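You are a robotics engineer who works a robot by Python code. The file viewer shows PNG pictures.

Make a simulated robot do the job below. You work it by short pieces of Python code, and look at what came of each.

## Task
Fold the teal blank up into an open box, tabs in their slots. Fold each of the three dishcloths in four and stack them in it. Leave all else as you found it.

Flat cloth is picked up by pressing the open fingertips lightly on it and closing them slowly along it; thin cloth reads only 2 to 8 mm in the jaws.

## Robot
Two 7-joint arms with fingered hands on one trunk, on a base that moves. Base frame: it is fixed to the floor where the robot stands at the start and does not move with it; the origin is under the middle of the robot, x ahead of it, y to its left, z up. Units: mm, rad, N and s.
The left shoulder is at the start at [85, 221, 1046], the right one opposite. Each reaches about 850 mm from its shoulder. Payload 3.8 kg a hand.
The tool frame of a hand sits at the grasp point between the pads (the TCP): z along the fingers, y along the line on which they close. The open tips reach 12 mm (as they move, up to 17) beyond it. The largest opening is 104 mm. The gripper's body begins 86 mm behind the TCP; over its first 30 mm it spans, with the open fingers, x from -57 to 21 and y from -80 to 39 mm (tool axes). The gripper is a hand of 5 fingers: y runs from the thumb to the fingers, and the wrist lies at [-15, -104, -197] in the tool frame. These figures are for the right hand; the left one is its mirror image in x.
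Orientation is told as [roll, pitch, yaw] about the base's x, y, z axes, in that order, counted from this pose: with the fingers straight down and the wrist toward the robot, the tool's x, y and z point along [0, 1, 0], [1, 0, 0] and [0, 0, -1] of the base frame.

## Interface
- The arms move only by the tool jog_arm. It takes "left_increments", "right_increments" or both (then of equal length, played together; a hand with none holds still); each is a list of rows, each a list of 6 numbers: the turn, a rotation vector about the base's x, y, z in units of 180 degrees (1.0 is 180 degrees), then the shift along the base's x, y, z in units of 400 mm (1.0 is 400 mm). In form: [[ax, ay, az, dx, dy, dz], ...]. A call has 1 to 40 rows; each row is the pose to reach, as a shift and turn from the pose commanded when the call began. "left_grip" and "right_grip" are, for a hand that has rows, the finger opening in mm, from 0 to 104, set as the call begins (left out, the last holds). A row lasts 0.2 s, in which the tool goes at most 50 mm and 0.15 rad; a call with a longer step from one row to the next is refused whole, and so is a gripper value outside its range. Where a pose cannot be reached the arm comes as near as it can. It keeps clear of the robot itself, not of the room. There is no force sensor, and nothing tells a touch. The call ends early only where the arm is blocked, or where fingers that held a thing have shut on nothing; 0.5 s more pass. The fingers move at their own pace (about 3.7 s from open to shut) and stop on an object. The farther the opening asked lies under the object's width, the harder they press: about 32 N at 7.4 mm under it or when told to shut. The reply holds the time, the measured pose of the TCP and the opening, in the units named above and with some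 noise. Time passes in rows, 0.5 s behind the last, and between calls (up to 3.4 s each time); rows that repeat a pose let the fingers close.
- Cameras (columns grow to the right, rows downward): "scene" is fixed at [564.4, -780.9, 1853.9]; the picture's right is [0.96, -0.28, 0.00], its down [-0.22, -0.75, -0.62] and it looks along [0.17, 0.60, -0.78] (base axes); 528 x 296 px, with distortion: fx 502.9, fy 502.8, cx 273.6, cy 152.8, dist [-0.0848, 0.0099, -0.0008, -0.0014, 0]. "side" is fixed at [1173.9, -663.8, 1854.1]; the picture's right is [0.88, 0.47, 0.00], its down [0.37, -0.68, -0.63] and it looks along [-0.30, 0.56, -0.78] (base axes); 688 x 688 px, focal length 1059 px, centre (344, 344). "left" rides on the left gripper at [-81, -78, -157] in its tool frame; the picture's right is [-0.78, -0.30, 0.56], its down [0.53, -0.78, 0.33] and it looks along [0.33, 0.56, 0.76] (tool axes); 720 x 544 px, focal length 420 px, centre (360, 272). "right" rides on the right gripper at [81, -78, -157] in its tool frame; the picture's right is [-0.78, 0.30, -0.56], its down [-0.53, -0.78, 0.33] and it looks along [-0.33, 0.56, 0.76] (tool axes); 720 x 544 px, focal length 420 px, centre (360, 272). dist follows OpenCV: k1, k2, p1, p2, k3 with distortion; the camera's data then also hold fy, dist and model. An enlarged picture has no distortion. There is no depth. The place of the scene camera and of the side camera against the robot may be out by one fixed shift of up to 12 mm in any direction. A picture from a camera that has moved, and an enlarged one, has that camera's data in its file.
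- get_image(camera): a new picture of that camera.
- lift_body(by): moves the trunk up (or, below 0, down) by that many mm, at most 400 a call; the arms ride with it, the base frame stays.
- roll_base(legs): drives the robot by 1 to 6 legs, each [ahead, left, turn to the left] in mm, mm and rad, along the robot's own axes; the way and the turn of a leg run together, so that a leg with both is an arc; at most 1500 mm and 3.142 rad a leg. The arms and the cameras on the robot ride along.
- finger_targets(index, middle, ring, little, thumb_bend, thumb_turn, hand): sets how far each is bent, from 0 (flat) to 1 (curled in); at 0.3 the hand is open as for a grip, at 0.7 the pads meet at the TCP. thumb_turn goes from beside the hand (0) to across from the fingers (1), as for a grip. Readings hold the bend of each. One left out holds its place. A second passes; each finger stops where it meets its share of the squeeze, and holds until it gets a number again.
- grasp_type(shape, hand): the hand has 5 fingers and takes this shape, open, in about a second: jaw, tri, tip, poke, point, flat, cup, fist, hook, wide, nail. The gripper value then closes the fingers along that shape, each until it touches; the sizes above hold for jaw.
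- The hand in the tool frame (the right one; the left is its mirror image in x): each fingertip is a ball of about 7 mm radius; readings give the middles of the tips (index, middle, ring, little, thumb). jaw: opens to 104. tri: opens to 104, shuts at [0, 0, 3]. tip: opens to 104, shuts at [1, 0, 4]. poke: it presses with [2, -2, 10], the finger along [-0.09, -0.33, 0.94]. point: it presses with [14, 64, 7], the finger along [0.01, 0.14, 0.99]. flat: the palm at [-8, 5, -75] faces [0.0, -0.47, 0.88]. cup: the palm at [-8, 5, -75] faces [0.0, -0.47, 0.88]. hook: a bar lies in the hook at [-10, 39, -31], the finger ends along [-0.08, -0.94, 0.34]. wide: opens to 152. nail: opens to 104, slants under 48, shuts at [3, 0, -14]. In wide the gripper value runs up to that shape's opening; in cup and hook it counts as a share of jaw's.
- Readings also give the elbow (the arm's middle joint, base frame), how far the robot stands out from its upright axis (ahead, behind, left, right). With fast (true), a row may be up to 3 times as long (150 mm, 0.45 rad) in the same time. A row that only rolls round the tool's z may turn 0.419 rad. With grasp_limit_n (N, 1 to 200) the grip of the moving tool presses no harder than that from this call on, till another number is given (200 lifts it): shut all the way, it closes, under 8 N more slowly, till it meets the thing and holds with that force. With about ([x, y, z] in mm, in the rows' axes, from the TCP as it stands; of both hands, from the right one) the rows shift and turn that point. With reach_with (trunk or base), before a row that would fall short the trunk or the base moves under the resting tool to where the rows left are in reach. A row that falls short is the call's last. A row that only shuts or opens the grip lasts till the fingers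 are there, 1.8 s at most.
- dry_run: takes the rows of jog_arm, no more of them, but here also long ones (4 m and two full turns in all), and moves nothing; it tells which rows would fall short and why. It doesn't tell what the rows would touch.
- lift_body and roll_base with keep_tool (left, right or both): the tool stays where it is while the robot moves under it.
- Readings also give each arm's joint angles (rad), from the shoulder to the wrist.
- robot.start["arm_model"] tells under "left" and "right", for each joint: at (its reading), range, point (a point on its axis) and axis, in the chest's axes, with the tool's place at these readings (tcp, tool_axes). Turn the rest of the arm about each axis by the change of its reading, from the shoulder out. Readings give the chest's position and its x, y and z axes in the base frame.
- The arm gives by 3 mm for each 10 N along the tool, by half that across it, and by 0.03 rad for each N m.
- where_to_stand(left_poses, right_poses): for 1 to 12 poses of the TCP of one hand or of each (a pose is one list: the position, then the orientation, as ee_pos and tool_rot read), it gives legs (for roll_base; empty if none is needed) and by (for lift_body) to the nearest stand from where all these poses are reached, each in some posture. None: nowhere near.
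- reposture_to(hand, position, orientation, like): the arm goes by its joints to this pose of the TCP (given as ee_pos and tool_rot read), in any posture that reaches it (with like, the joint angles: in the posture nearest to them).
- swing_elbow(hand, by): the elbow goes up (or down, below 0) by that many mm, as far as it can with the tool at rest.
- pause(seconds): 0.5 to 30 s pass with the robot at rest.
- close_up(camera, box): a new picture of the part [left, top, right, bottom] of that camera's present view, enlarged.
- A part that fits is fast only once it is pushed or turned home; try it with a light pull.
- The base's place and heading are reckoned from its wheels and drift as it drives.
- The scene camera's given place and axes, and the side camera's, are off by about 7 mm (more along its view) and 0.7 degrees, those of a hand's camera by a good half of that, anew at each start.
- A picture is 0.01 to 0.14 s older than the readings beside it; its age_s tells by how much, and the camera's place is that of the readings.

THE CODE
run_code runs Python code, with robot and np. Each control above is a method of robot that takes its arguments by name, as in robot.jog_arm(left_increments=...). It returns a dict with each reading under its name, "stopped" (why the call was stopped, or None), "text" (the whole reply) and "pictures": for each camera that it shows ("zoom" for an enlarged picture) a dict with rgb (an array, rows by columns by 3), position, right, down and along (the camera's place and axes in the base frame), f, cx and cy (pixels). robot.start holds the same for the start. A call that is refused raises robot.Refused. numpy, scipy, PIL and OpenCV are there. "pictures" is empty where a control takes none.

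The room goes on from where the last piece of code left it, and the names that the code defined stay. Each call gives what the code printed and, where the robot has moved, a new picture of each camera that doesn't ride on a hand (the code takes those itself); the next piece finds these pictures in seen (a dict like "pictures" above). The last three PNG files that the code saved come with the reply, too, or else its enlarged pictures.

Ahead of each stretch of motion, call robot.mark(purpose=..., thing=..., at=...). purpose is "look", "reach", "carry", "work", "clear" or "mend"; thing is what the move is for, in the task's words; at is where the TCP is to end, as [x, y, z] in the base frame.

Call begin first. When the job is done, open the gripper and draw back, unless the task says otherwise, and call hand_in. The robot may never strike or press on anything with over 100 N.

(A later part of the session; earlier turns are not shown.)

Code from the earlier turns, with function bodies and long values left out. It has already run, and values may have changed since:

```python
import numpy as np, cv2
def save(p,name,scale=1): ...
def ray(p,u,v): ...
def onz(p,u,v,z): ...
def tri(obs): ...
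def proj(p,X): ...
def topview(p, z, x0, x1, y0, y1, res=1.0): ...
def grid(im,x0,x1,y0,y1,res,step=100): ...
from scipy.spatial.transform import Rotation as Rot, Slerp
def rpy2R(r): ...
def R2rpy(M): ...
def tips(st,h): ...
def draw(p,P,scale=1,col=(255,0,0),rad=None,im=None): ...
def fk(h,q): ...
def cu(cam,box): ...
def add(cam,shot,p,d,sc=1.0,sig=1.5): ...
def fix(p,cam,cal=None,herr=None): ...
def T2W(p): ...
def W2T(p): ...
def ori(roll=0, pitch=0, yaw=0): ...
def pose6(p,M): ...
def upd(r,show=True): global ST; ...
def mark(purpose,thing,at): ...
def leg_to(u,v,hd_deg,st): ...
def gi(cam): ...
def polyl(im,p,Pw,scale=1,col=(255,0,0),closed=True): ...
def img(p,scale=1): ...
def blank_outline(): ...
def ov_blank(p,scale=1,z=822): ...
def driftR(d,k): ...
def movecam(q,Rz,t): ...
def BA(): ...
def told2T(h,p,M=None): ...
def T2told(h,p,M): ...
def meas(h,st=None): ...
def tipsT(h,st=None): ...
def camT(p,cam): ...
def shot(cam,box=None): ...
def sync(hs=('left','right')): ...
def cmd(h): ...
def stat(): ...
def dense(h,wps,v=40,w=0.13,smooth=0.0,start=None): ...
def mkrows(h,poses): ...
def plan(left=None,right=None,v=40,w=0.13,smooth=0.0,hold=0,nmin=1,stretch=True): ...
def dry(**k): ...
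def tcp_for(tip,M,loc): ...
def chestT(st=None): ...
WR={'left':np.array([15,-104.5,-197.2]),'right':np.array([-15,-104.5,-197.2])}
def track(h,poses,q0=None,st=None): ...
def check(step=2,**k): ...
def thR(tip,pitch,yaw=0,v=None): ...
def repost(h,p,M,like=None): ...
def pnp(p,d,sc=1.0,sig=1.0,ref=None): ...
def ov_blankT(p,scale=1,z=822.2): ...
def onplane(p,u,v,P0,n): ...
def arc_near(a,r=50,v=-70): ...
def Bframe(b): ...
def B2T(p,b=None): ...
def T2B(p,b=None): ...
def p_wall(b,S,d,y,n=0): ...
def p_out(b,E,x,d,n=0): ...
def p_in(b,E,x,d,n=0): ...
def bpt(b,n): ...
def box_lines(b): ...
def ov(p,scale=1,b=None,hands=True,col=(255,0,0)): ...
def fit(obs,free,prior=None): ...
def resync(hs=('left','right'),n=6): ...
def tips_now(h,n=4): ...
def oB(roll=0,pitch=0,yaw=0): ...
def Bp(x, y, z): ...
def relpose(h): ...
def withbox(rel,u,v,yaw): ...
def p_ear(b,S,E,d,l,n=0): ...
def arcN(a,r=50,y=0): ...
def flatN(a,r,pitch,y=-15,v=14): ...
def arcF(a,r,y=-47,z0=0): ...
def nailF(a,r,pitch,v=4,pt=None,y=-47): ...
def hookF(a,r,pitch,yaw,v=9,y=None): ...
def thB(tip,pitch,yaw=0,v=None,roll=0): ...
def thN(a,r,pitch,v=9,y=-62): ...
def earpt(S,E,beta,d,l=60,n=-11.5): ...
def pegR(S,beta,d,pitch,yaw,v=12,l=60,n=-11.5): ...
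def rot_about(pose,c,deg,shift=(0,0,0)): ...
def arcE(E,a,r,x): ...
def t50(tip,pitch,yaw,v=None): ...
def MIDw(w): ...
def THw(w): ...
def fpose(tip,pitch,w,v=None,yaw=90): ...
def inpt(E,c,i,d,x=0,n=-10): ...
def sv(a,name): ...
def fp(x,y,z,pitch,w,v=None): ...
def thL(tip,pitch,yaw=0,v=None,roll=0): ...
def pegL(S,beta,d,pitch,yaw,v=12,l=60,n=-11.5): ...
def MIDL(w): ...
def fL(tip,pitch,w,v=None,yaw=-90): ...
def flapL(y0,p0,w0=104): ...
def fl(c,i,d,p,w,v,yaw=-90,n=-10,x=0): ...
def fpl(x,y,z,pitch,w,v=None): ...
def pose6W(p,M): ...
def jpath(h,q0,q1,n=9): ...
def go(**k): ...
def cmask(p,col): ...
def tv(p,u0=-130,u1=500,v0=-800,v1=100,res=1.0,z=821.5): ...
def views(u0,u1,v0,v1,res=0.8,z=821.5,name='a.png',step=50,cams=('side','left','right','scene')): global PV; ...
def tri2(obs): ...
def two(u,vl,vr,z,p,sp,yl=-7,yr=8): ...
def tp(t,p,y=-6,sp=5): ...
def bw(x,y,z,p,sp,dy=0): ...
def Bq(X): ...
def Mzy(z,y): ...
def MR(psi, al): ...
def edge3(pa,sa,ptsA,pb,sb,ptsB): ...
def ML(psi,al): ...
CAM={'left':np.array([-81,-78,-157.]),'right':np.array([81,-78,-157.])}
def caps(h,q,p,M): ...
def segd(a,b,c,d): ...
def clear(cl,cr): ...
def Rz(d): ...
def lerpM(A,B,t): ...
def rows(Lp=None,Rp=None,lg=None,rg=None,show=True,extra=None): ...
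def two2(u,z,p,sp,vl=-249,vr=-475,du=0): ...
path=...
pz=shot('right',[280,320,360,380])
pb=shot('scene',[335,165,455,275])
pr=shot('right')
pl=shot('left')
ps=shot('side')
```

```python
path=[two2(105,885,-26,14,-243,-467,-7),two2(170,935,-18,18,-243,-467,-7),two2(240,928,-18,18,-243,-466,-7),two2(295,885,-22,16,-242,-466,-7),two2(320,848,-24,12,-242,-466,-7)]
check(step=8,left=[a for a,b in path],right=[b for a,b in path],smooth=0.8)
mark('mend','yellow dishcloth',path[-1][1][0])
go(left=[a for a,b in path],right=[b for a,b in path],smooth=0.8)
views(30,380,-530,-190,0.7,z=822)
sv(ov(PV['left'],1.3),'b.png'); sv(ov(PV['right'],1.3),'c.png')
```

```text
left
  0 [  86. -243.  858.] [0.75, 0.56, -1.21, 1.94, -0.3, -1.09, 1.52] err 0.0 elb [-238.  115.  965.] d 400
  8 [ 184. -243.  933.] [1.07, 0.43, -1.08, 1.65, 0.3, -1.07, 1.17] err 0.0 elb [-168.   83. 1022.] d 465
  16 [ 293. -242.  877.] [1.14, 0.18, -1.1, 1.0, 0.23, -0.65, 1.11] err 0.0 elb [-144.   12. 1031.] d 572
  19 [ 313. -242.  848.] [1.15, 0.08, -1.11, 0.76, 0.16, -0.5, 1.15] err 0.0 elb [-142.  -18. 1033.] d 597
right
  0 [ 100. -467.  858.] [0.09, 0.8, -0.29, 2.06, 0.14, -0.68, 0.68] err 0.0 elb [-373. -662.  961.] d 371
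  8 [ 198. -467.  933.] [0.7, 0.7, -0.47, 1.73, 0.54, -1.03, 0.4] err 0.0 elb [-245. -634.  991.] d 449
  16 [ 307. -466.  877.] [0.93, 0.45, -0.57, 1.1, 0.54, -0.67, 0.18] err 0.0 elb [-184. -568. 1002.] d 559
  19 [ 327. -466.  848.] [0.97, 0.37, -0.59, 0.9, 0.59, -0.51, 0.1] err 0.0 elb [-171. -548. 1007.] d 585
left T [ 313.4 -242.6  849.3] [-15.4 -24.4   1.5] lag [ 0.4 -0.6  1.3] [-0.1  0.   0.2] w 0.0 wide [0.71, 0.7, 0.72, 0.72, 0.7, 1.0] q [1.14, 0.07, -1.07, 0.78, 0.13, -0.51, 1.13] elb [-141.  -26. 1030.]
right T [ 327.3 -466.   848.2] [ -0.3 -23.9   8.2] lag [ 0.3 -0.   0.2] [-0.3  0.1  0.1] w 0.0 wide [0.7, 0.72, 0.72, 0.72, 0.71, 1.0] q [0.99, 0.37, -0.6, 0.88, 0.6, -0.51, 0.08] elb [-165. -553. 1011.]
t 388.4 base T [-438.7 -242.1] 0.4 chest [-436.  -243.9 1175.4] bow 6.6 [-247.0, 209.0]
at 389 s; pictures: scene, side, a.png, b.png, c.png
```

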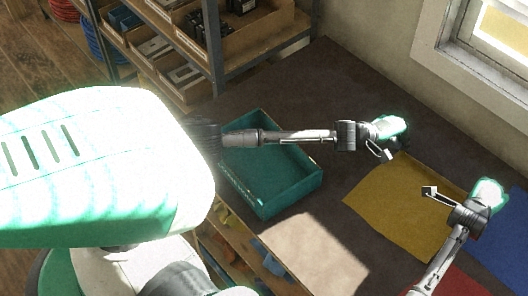

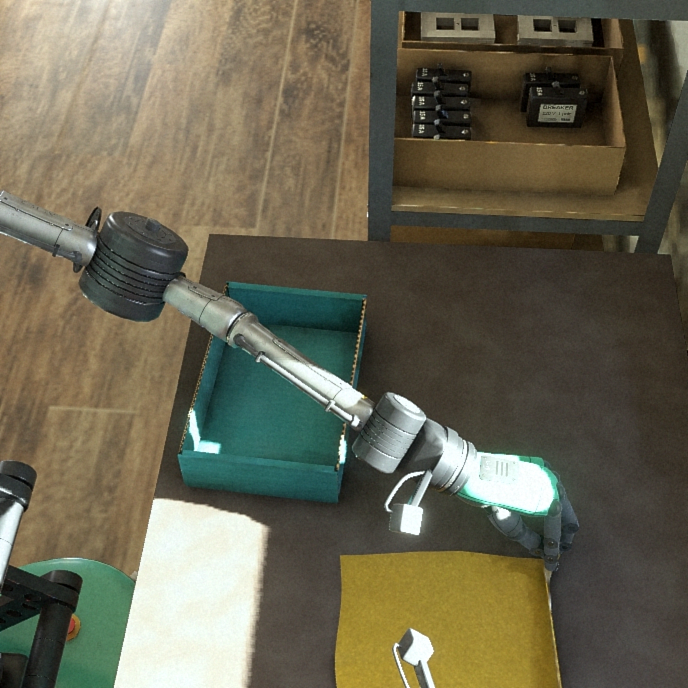

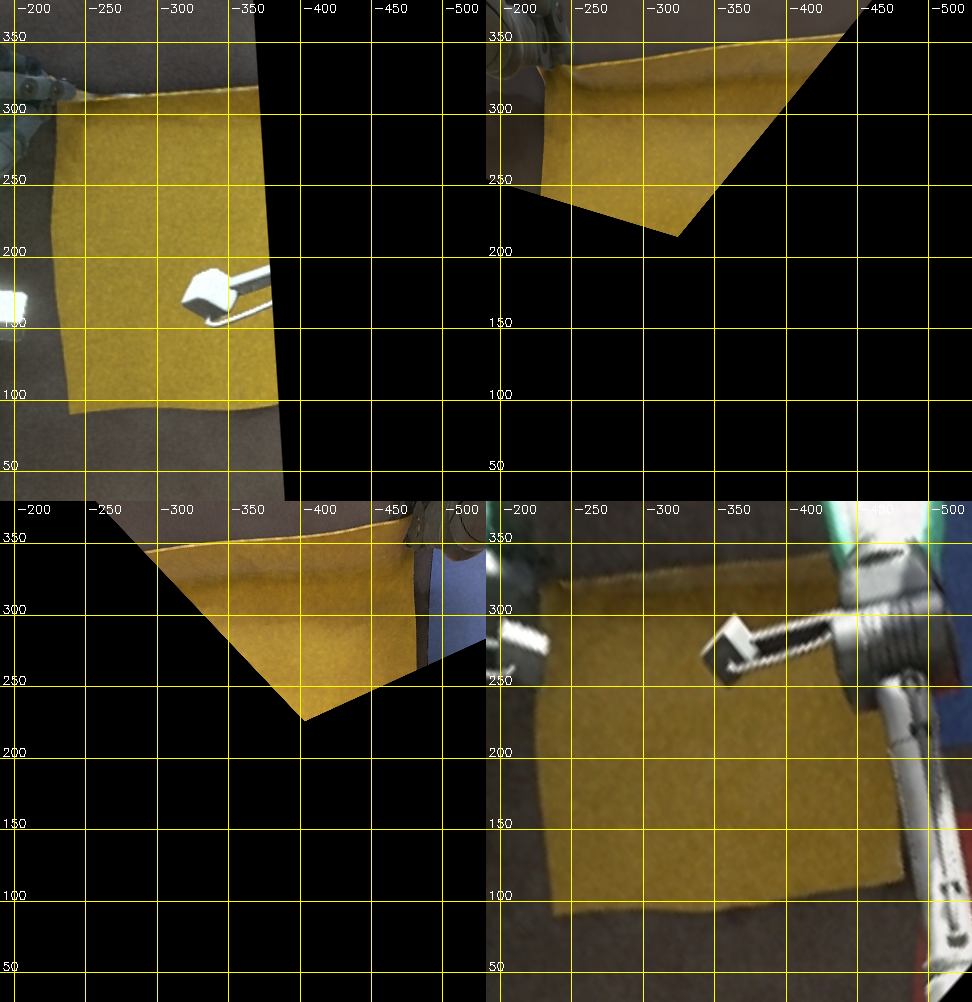

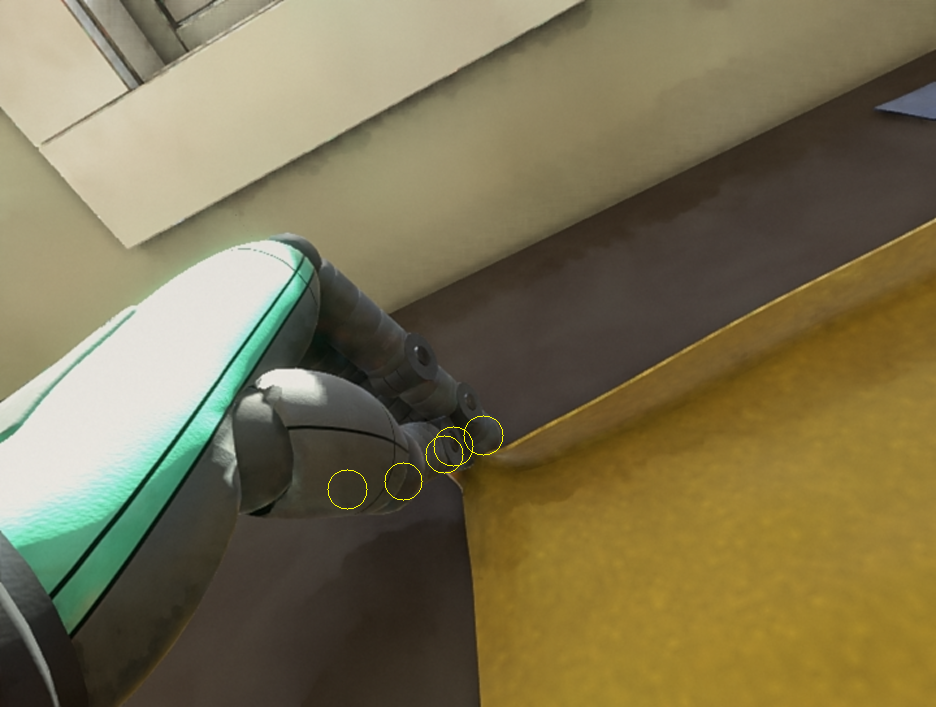

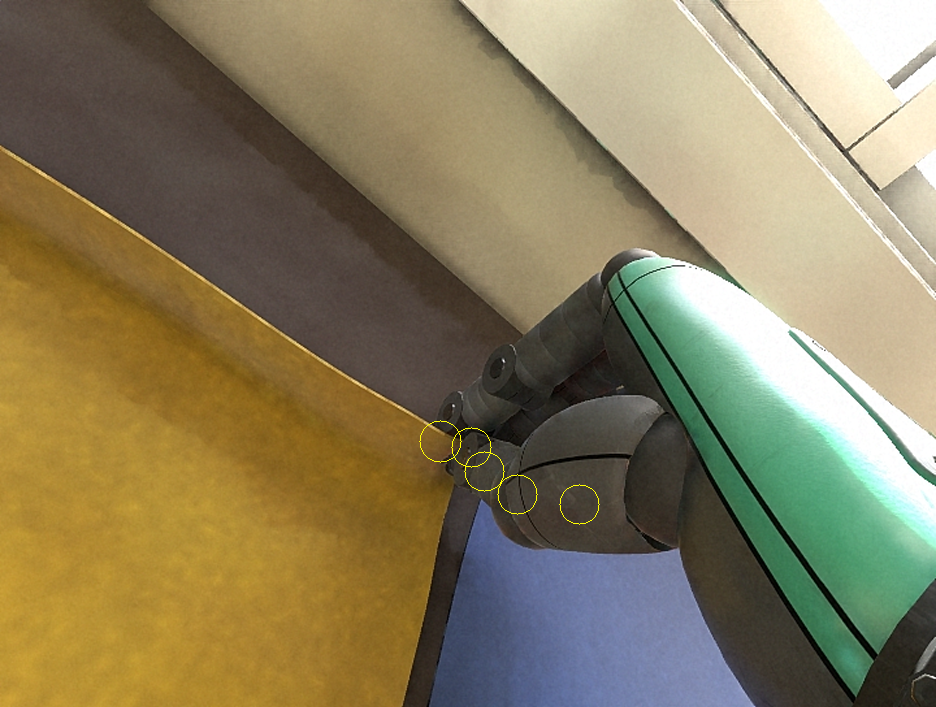

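```python
PL,ML_=cmd('left'); PR,MR_=cmd('right')
mark('reach','yellow dishcloth',[240,-452,829.5])
go(left=[(PL+[0,0,4],ML_,1.2),(PL+[-10,0,35],ML_,14),([220,-250,872],ori(0,0.3,-6),25)],right=[(PR+[0,0,4],MR_,1.2),(PR+[-10,0,35],MR_,14),([240,-455,872],ori(0,0.3,8),25)],lg=46,rg=46,smooth=0.6)
views(60,400,-520,-190,0.6,z=821.5)
```

```text
left T [ 220.  -249.6  872.6] [ 0.1  0.3 -6.1] lag [0.  0.4 0.6] [ 0.1 -0.  -0.1] w 47.5 wide [0.53, 0.52, 0.52, 0.52, 0.5, 1.0] q [1.26, 0.12, -1.15, 1.04, 0.59, -1.17, 0.78] elb [-126.  -13. 1060.]
right T [ 239.9 -454.7  872.3] [0.  0.3 8.1] lag [-0.1  0.3  0.3] [ 0.  -0.   0.1] w 46.2 wide [0.52, 0.52, 0.53, 0.52, 0.52, 1.0] q [1.02, 0.47, -0.64, 1.18, 0.66, -1.16, 0.21] elb [-168. -578. 1023.]
t 391.2 base T [-438.6 -242. ] 0.4 chest [-435.4 -243.9 1175.4] bow 6.7 [-247.0, 209.0]
at 391 s; pictures: scene, side, a.png
```

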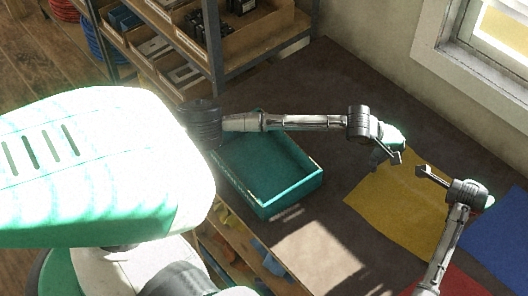

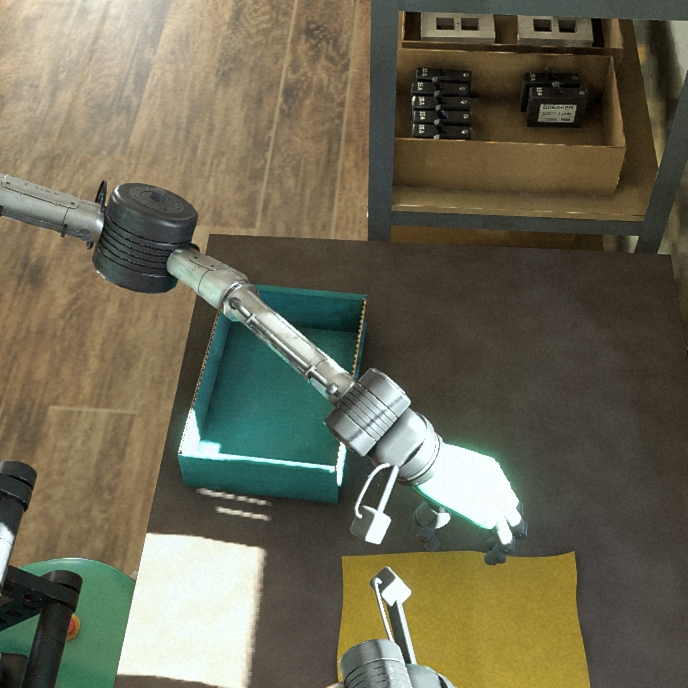

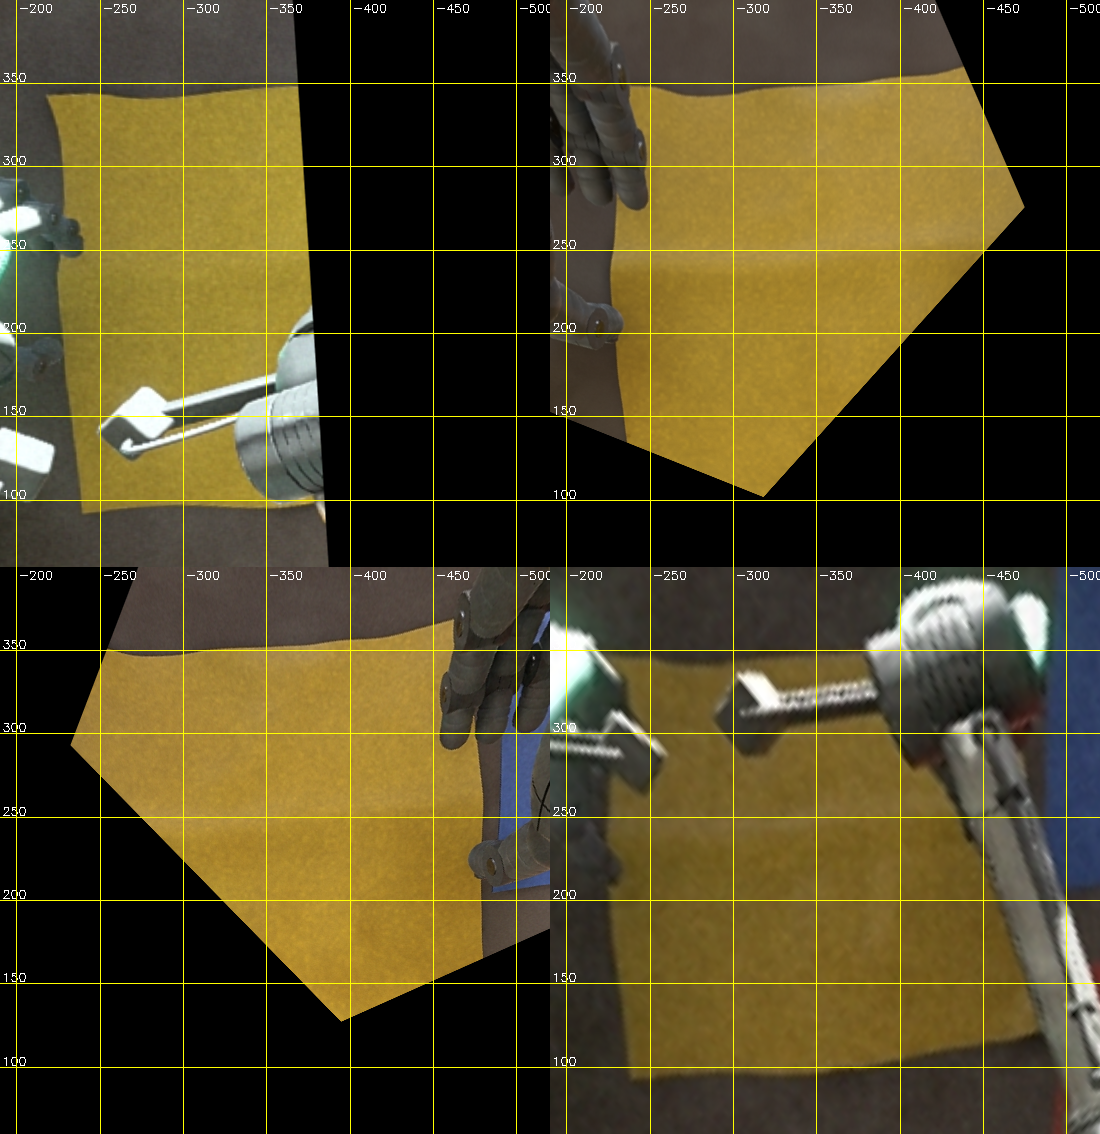

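```python
def down2(pl_,pr_,yl,yr,pL=0.0,pR=0.0,z=829):
    ML_=ori(0,pL,yl); MR_=ori(0,pR,yr)
    go(left=[([*pl_,846],ML_,14),([*pl_,837],ML_,6),([*pl_,z],ML_,4)],right=[([*pr_,846],MR_,14),([*pr_,837],MR_,6),([*pr_,z],MR_,4)],smooth=0.3)
    lagrep()
def lagrep():
    for h in ('left','right'):
        p,M=meas(h); print(h,'lag z',round(p[2]-cmd(h)[0][2],1),'tool rot',np.degrees(Rot.from_matrix(cmd(h)[1].T@M).as_rotvec()).round(2),'tips z',tipsT(h)[[0,1,4],2].round(1))
down2((219,-250),(239,-455),-1.5,13)
```

```text
left T [ 219.3 -250.7  831.2] [-0.2  0.  -1.3] lag [ 0.3 -0.7  2.2] [-0.2  0.   0.2] w 47.8 wide [0.53, 0.52, 0.52, 0.52, 0.5, 1.0] q [1.22, 0.08, -1.2, 0.96, 0.52, -1.11, 0.89] elb [-131.  -25. 1049.]
right T [ 239.8 -454.7  833.7] [-0.1 -0.3 13. ] lag [0.8 0.3 4.7] [ 0.  -0.3  0. ] w 46.2 wide [0.53, 0.53, 0.53, 0.52, 0.52, 1.0] q [0.98, 0.45, -0.64, 1.1, 0.71, -1.05, 0.08] elb [-173. -575. 1013.]
t 392.9 base T [-438.7 -242.1] 0.4 chest [-436.8 -243.7 1175.1] bow 6.6 [-247.0, 209.0]
left lag z 2.2 tool rot [-0.  -0.2 -0.2] tips z [827.1 828.7 828.4]
right lag z 4.7 tool rot [-0.3 -0.1 -0. ] tips z [829.3 831.2 830.1]
at 393 s; pictures: scene, side
```

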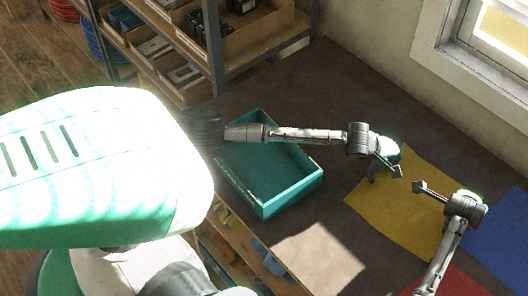

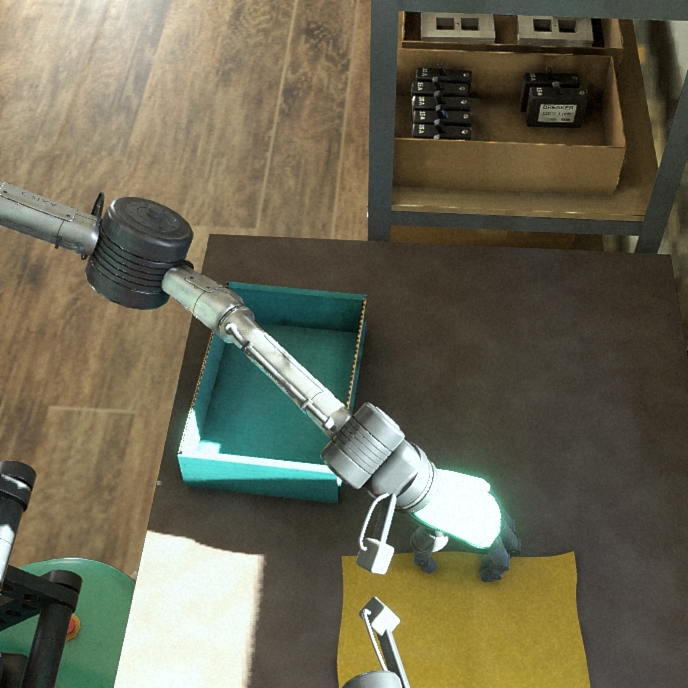

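```python
PL,ML_=cmd('left'); PR,MR_=cmd('right')
go(left=[(PL+[0,0,-2],ML_)],right=[(PR+[0,0,0.5],ori(0,-0.25,13))],show=False); lagrep()
PL,ML_=cmd('left'); PR,MR_=cmd('right')
mark('work','yellow dishcloth',PR)
try: go(left=[(PL,ML_)],right=[(PR,MR_)],lg=0,rg=0,nmin=8)
except Exception as e: print(e)
views(60,400,-520,-190,0.6,z=821.5)
```

```text
left lag z 4.6 tool rot [-0.  -0.2 -0.2] tips z [827.5 827.4 829. ]
right lag z 4.3 tool rot [-0.4 -0.2 -0. ] tips z [830.5 829.8 830.1]
left T [ 219.6 -251.1  833. ] [-0.4 -0.2 -1.4] lag [ 0.6 -1.1  6. ] [-0.4 -0.2  0.1] w 0.0 wide [0.66, 0.71, 0.72, 0.72, 0.73, 1.0] q [1.22, 0.08, -1.2, 0.96, 0.52, -1.1, 0.89] elb [-131.  -25. 1049.]
right T [ 239.3 -453.4  835.2] [ 0.  -0.7 13.1] lag [0.3 1.6 5.7] [ 0.1 -0.5  0.1] w 0.0 wide [0.7, 0.7, 0.71, 0.72, 0.68, 1.0] q [0.97, 0.45, -0.64, 1.11, 0.71, -1.04, 0.08] elb [-174. -575. 1012.]
t 397.9 base T [-438.6 -242. ] 0.4 chest [-437.3 -243.7 1175.2] bow 6.6 [-247.0, 209.0]
at 398 s; pictures: scene, side, a.png
```

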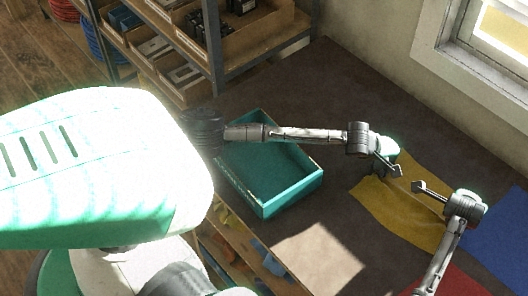

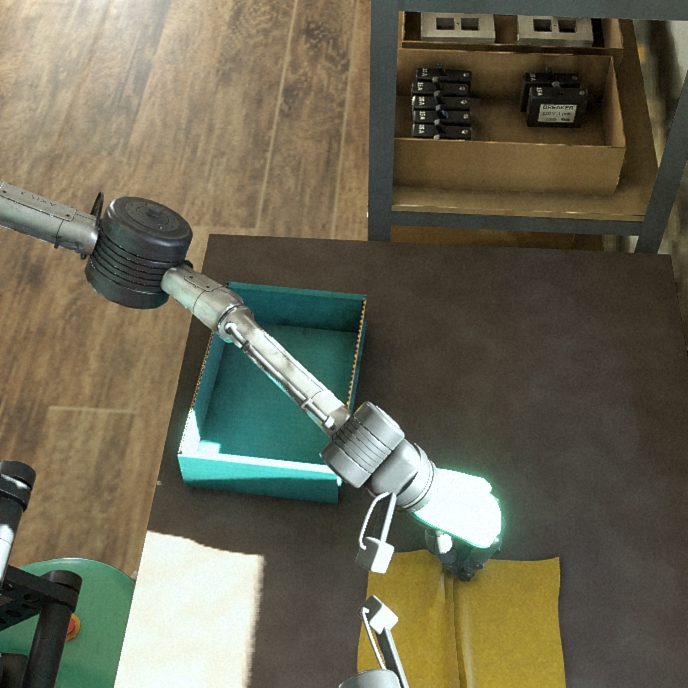

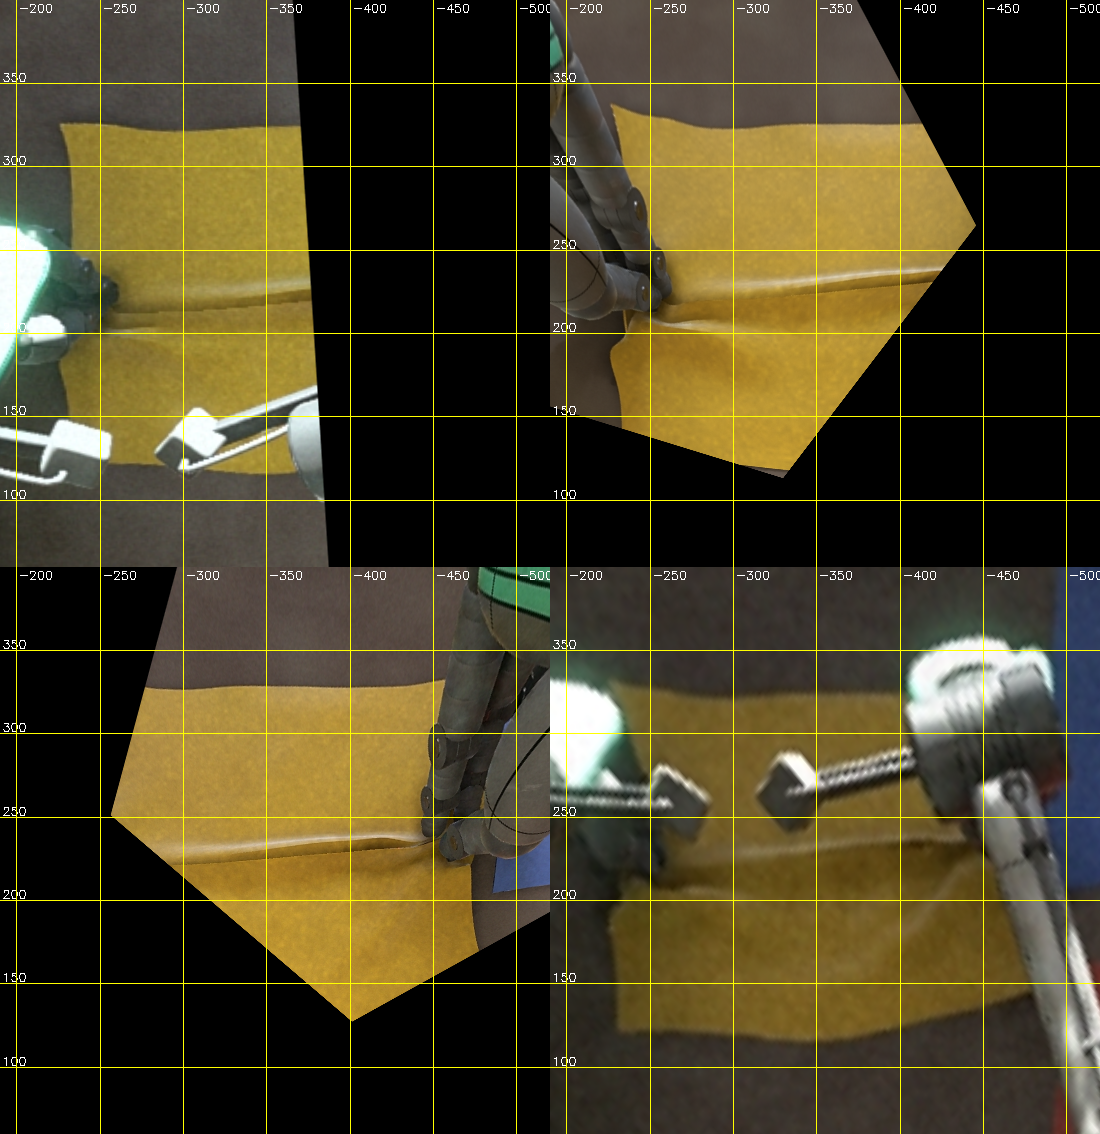

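```python
PL,ML_=cmd('left'); PR,MR_=cmd('right')
mark('work','yellow dishcloth',[205,-449,962])
go(left=[([219,-250,850],ML_,8),([216,-248,900],ori(0,0,-4),14),([205,-244,962],ori(0,-1,-7),16)],right=[([239,-455,850],MR_,8),([228,-453,900],ori(0,0,11),14),([205,-450,962],ori(0,-1,8),16)],smooth=0.6)
pl=shot('left'); pr=shot('right'); pc=shot('scene',[320,130,480,270]); sv(ov(pl,1.3),'b.png'); sv(ov(pr,1.3),'c.png'); sv(img(pc,2),'a.png')
```

```text
left T [ 205.3 -244.1  962.3] [-0.2 -0.9 -7.1] lag [ 0.3 -0.1  0.3] [-0.2  0.1 -0.1] w 0.0 wide [0.68, 0.71, 0.72, 0.72, 0.72, 1.0] q [1.35, 0.2, -1.1, 1.25, 0.66, -1.34, 0.78] elb [-118.   12. 1089.]
right T [ 205.  -449.7  962.6] [-0.1 -0.8  8.2] lag [-0.   0.3  0.6] [-0.1  0.2  0.2] w 0.0 wide [0.7, 0.7, 0.72, 0.72, 0.68, 1.0] q [1.04, 0.56, -0.59, 1.46, 0.7, -1.39, 0.31] elb [-174. -605. 1037.]
t 400.6 base T [-438.7 -242.1] 0.4 chest [-435.3 -244.  1175.3] bow 6.6 [-247.0, 209.0]
at 401 s; pictures: scene, side, b.png, c.png, a.png
```

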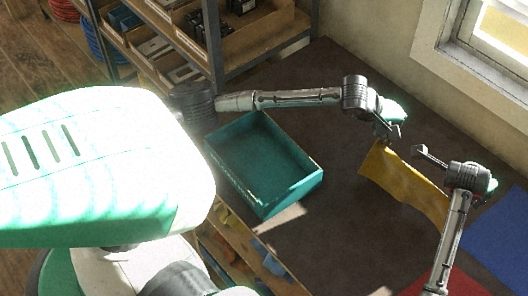

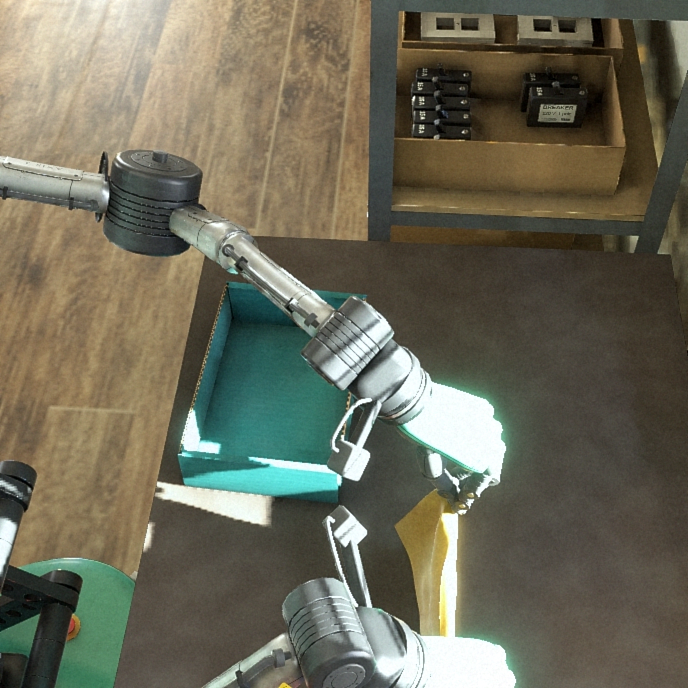

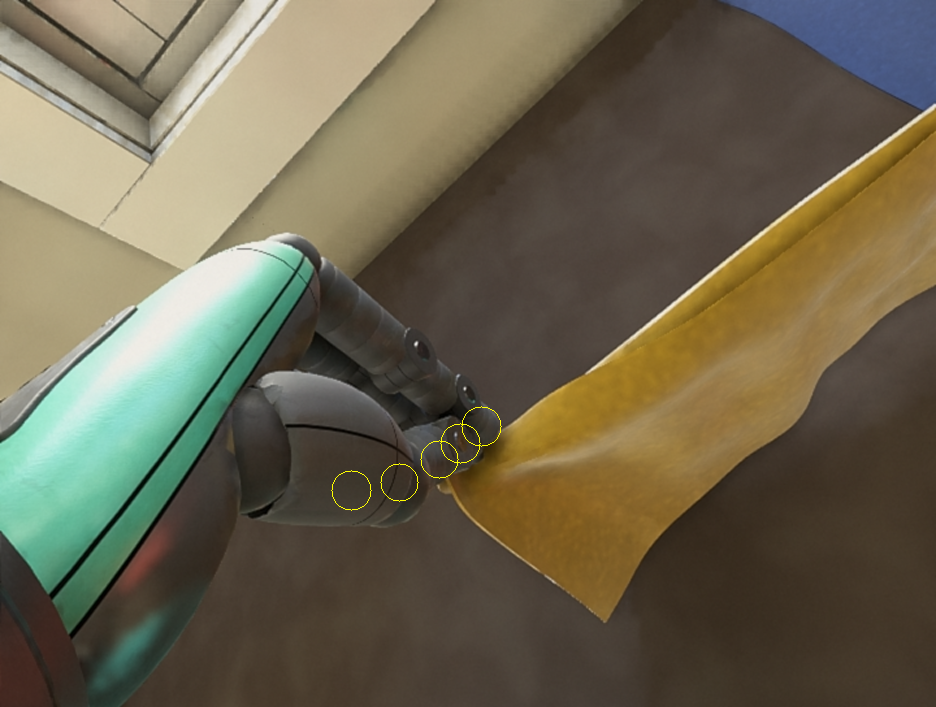

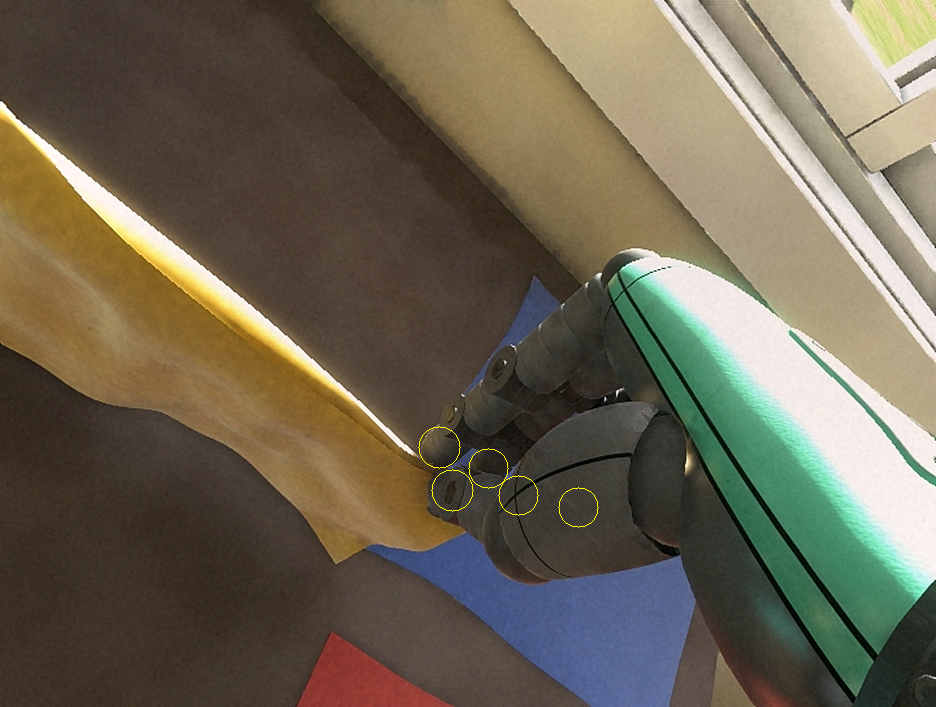

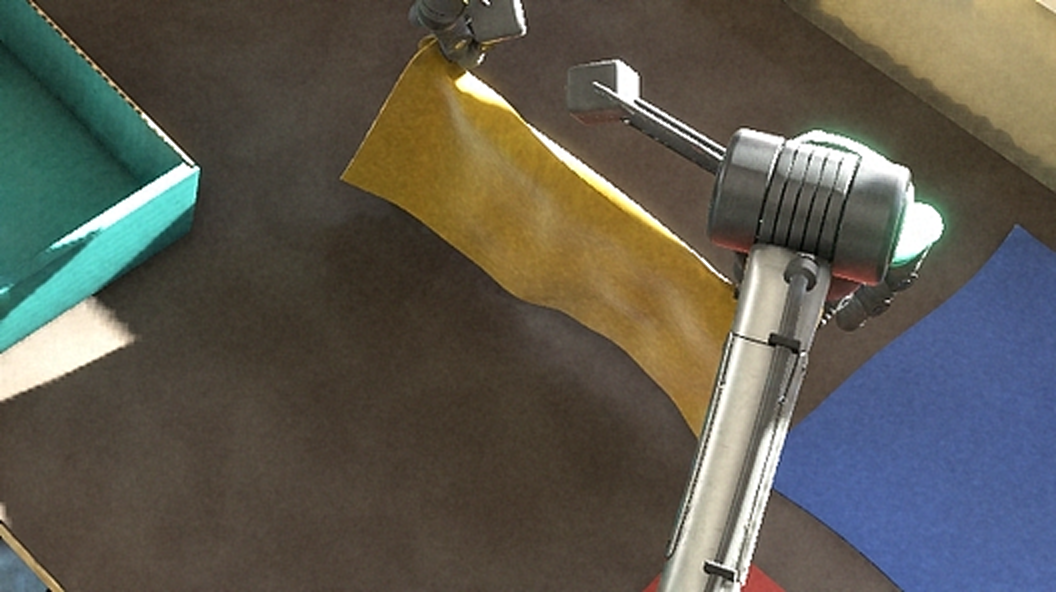

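```python
path=[two(192,-244,-450,942,-4,12),two(140,-244,-450,921,-12,13),two(85,-244,-450,894,-22,14),two(45,-244,-450,866,-31,13),two(25,-244,-450,848,-35,10)]
mark('work','yellow dishcloth',path[-1][1][0])
go(left=[a for a,b in path],right=[b for a,b in path],smooth=0.6)
views(-50,200,-520,-190,0.6,z=823)
sv(ov(PV['left'],1.3),'b.png'); sv(ov(PV['right'],1.3),'c.png')
```

```text
left T [  24.8 -243.7  848.2] [  0.  -35.   -6.9] lag [-0.2  0.3  0.2] [-0.  -0.   0.1] w 0.0 wide [0.68, 0.71, 0.72, 0.72, 0.72, 1.0] q [0.84, 0.56, -1.5, 2.06, -0.5, -1.35, 1.52] elb [-224.  111.  976.]
right T [  25.  -450.3  848. ] [ -0.3 -35.    8.3] lag [-0.  -0.3  0. ] [-0.2 -0.   0.2] w 0.0 wide [0.7, 0.69, 0.72, 0.72, 0.68, 1.0] q [-0.27, 0.79, -0.19, 2.26, -0.28, -0.56, 0.96] elb [-446. -670.  967.]
t 404.9 base T [-438.6 -242. ] 0.4 chest [-435.5 -244.  1175.8] bow 6.6 [-247.0, 209.0]
at 405 s; pictures: scene, side, a.png, b.png, c.png
```

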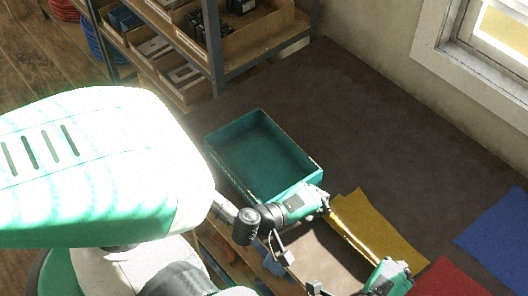

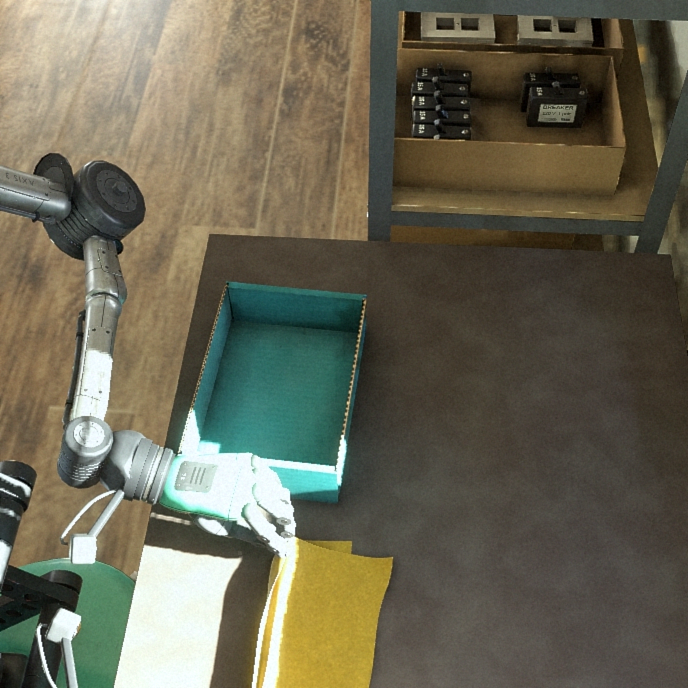

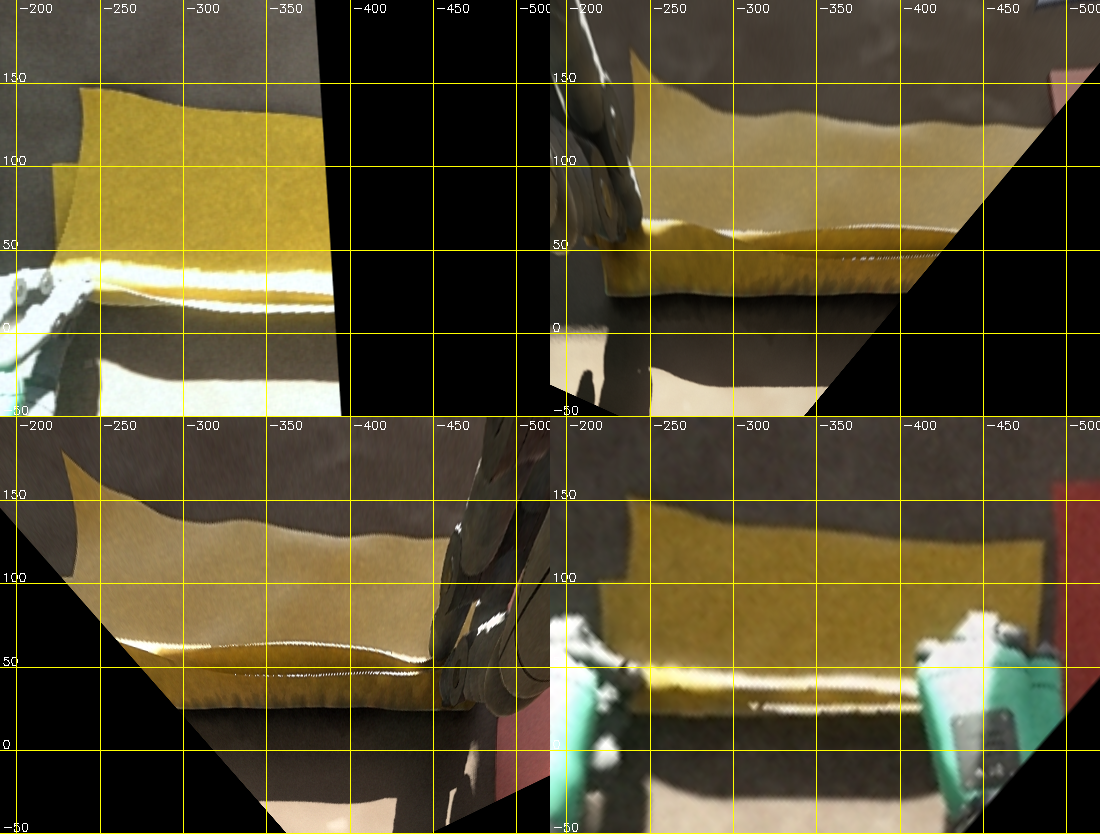

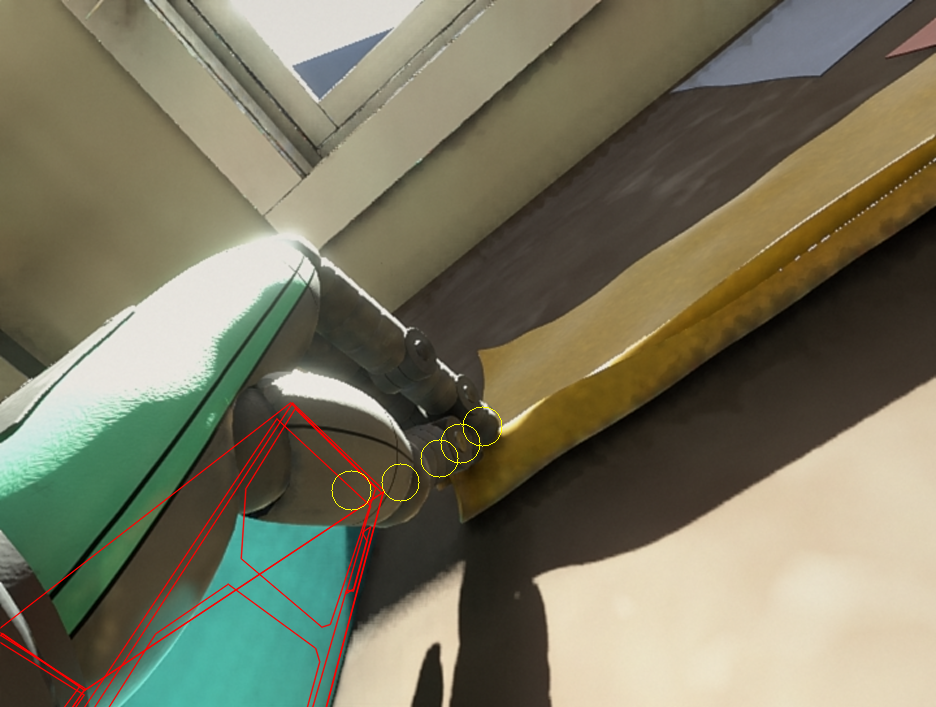

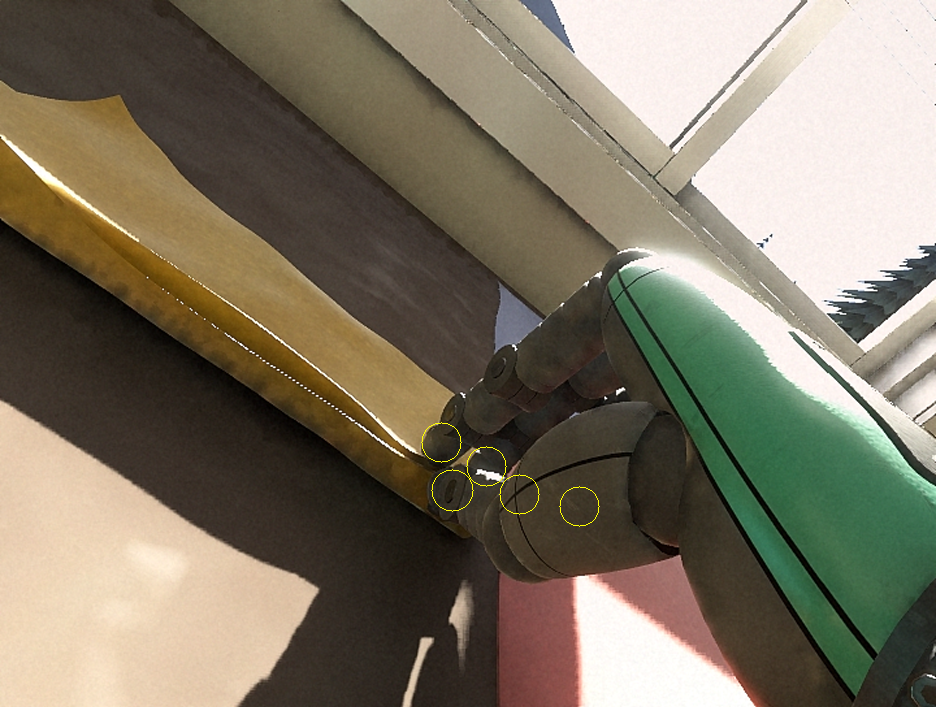

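```python
path=[two(22,-245,-451,864,-48,6),two(12,-245,-451,876,-62,6)]
check(step=2,left=[a for a,b in path],right=[b for a,b in path],smooth=0.4,w=0.07)
print(dry(left=[a for a,b in path],right=[b for a,b in path],smooth=0.4,w=0.07)['text'][:60])
for h,(p,M,_) in zip(('left','right'),path[-1]):
    s=1 if h=='left' else -1
    print(h,[ (np.array(p)+M@np.array(q)).round().tolist() for q in [(s*10,-80,-86),(s*10,-80,-116),(0,-62,-50),WR[h],CAM[h],(s*58,-20,-100)]])
```

```text
left
  0 [  24. -244.  853.] [0.83, 0.57, -1.52, 2.06, -0.59, -1.35, 1.55] err 0.0 elb [-230.  119.  975.] d 372
  2 [  22. -245.  862.] [0.81, 0.57, -1.57, 2.04, -0.77, -1.36, 1.63] err 0.0 elb [-234.  119.  971.] d 377
  4 [  18. -245.  869.] [0.8, 0.57, -1.62, 2.0, -0.96, -1.39, 1.71] err 0.0 elb [-238.  117.  967.] d 386
  6 [  12. -245.  876.] [0.78, 0.55, -1.66, 1.95, -1.13, -1.44, 1.79] err 0.0 elb [-240.  113.  963.] d 399
right
  0 [  24. -450.  853.] [-0.34, 0.7, -0.14, 2.26, -0.39, -0.47, 0.97] err 0.0 elb [-469. -645.  956.] d 321
  2 [  22. -451.  862.] [-0.42, 0.51, -0.06, 2.23, -0.57, -0.27, 0.97] err 0.0 elb [-500. -601.  936.] d 327
  4 [  18. -451.  869.] [-0.46, 0.27, 0.02, 2.19, -0.68, -0.01, 0.91] err 0.0 elb [-525. -538.  920.] d 338
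  6 [  12. -451.  876.] [-0.47, 0.06, 0.1, 2.13, -0.69, 0.25, 0.8] err 0.0 elb [-534. -480.  913.] d 353
7 rows: every row is in reach
left fingertips at the last pose, as now bent (base frame): [[842.0, -244.0, 878.0], [834.0, -227.0, 876.0], [825.0, -213.0, 876.0], [811.0, -202.0, 883.0], [834.0, -239.0, 876.0]]
right fingertips at the last pose, as now bent (base frame): [[922.0, -415.0, 879.0], [936.0, -431.0, 880.0], [937.0, -446.0, 878.0], [937.0, -465.0, 886.0], [921.0, -426.0, 868.0]]
every row is in reach
left fingertips at the last pose, as n
left [[-99.0, -221.0, 846.0], [-126.0, -218.0, 860.0], [-61.0, -236.0, 845.0], [-208.0, -203.0, 876.0], [-172.0, -304.0, 881.0], [-78.0, -176.0, 905.0]]
right [[-99.0, -477.0, 846.0], [-125.0, -480.0, 860.0], [-61.0, -461.0, 845.0], [-207.0, -497.0, 876.0], [-173.0, -395.0, 881.0], [-77.0, -522.0, 905.0]]
at 405 s; pictures: scene, side
```

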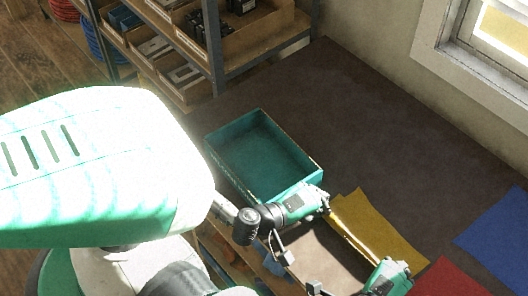

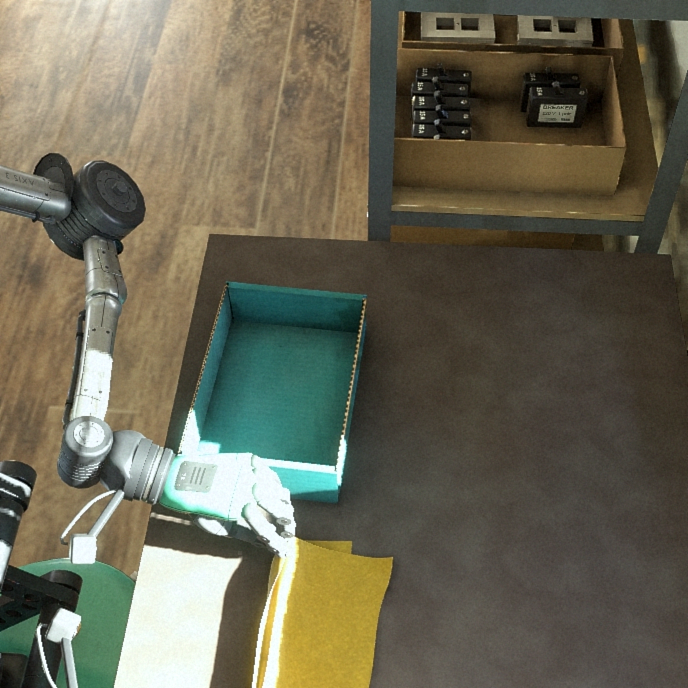

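```python
def two3(u,z,pL,pR,sp,vl=-246,vr=-452): return ([u,vl,z],ori(0,pL,-3),sp),([u,vr,z],ori(0,pR,8),sp)
path=[two3(22,864,-48,-44,6),two3(12,876,-64,-52,6)]
mark('work','yellow dishcloth',path[-1][1][0])
go(left=[a for a,b in path],right=[b for a,b in path],smooth=0.4,w=0.08)
views(-50,200,-520,-190,0.6,z=823)
sv(ov(PV['left'],1.3),'b.png'); sv(img(shot('scene',[315,175,445,296]),2),'c.png')
```

```text
left T [  12.1 -246.3  876. ] [ -0.3 -64.   -2.8] lag [ 0.1 -0.3  0. ] [-0.1  0.  -0. ] w 0.0 wide [0.68, 0.72, 0.72, 0.72, 0.72, 1.0] q [0.77, 0.48, -1.67, 1.89, -1.16, -1.52, 1.77] elb [-236.   89.  953.]
right T [  12.1 -452.   875.9] [ -0.  -52.    8.1] lag [ 0.1 -0.  -0.1] [ 0.  -0.   0.1] w 0.0 wide [0.7, 0.68, 0.72, 0.72, 0.69, 1.0] q [-0.47, 0.38, 0.0, 2.24, -0.67, -0.12, 0.98] elb [-519. -575.  929.]
t 406.6 base T [-438.6 -242. ] 0.4 chest [-436.  -243.6 1175.5] bow 6.6 [-247.0, 209.0]
at 408 s; pictures: scene, side, a.png, b.png, c.png
```

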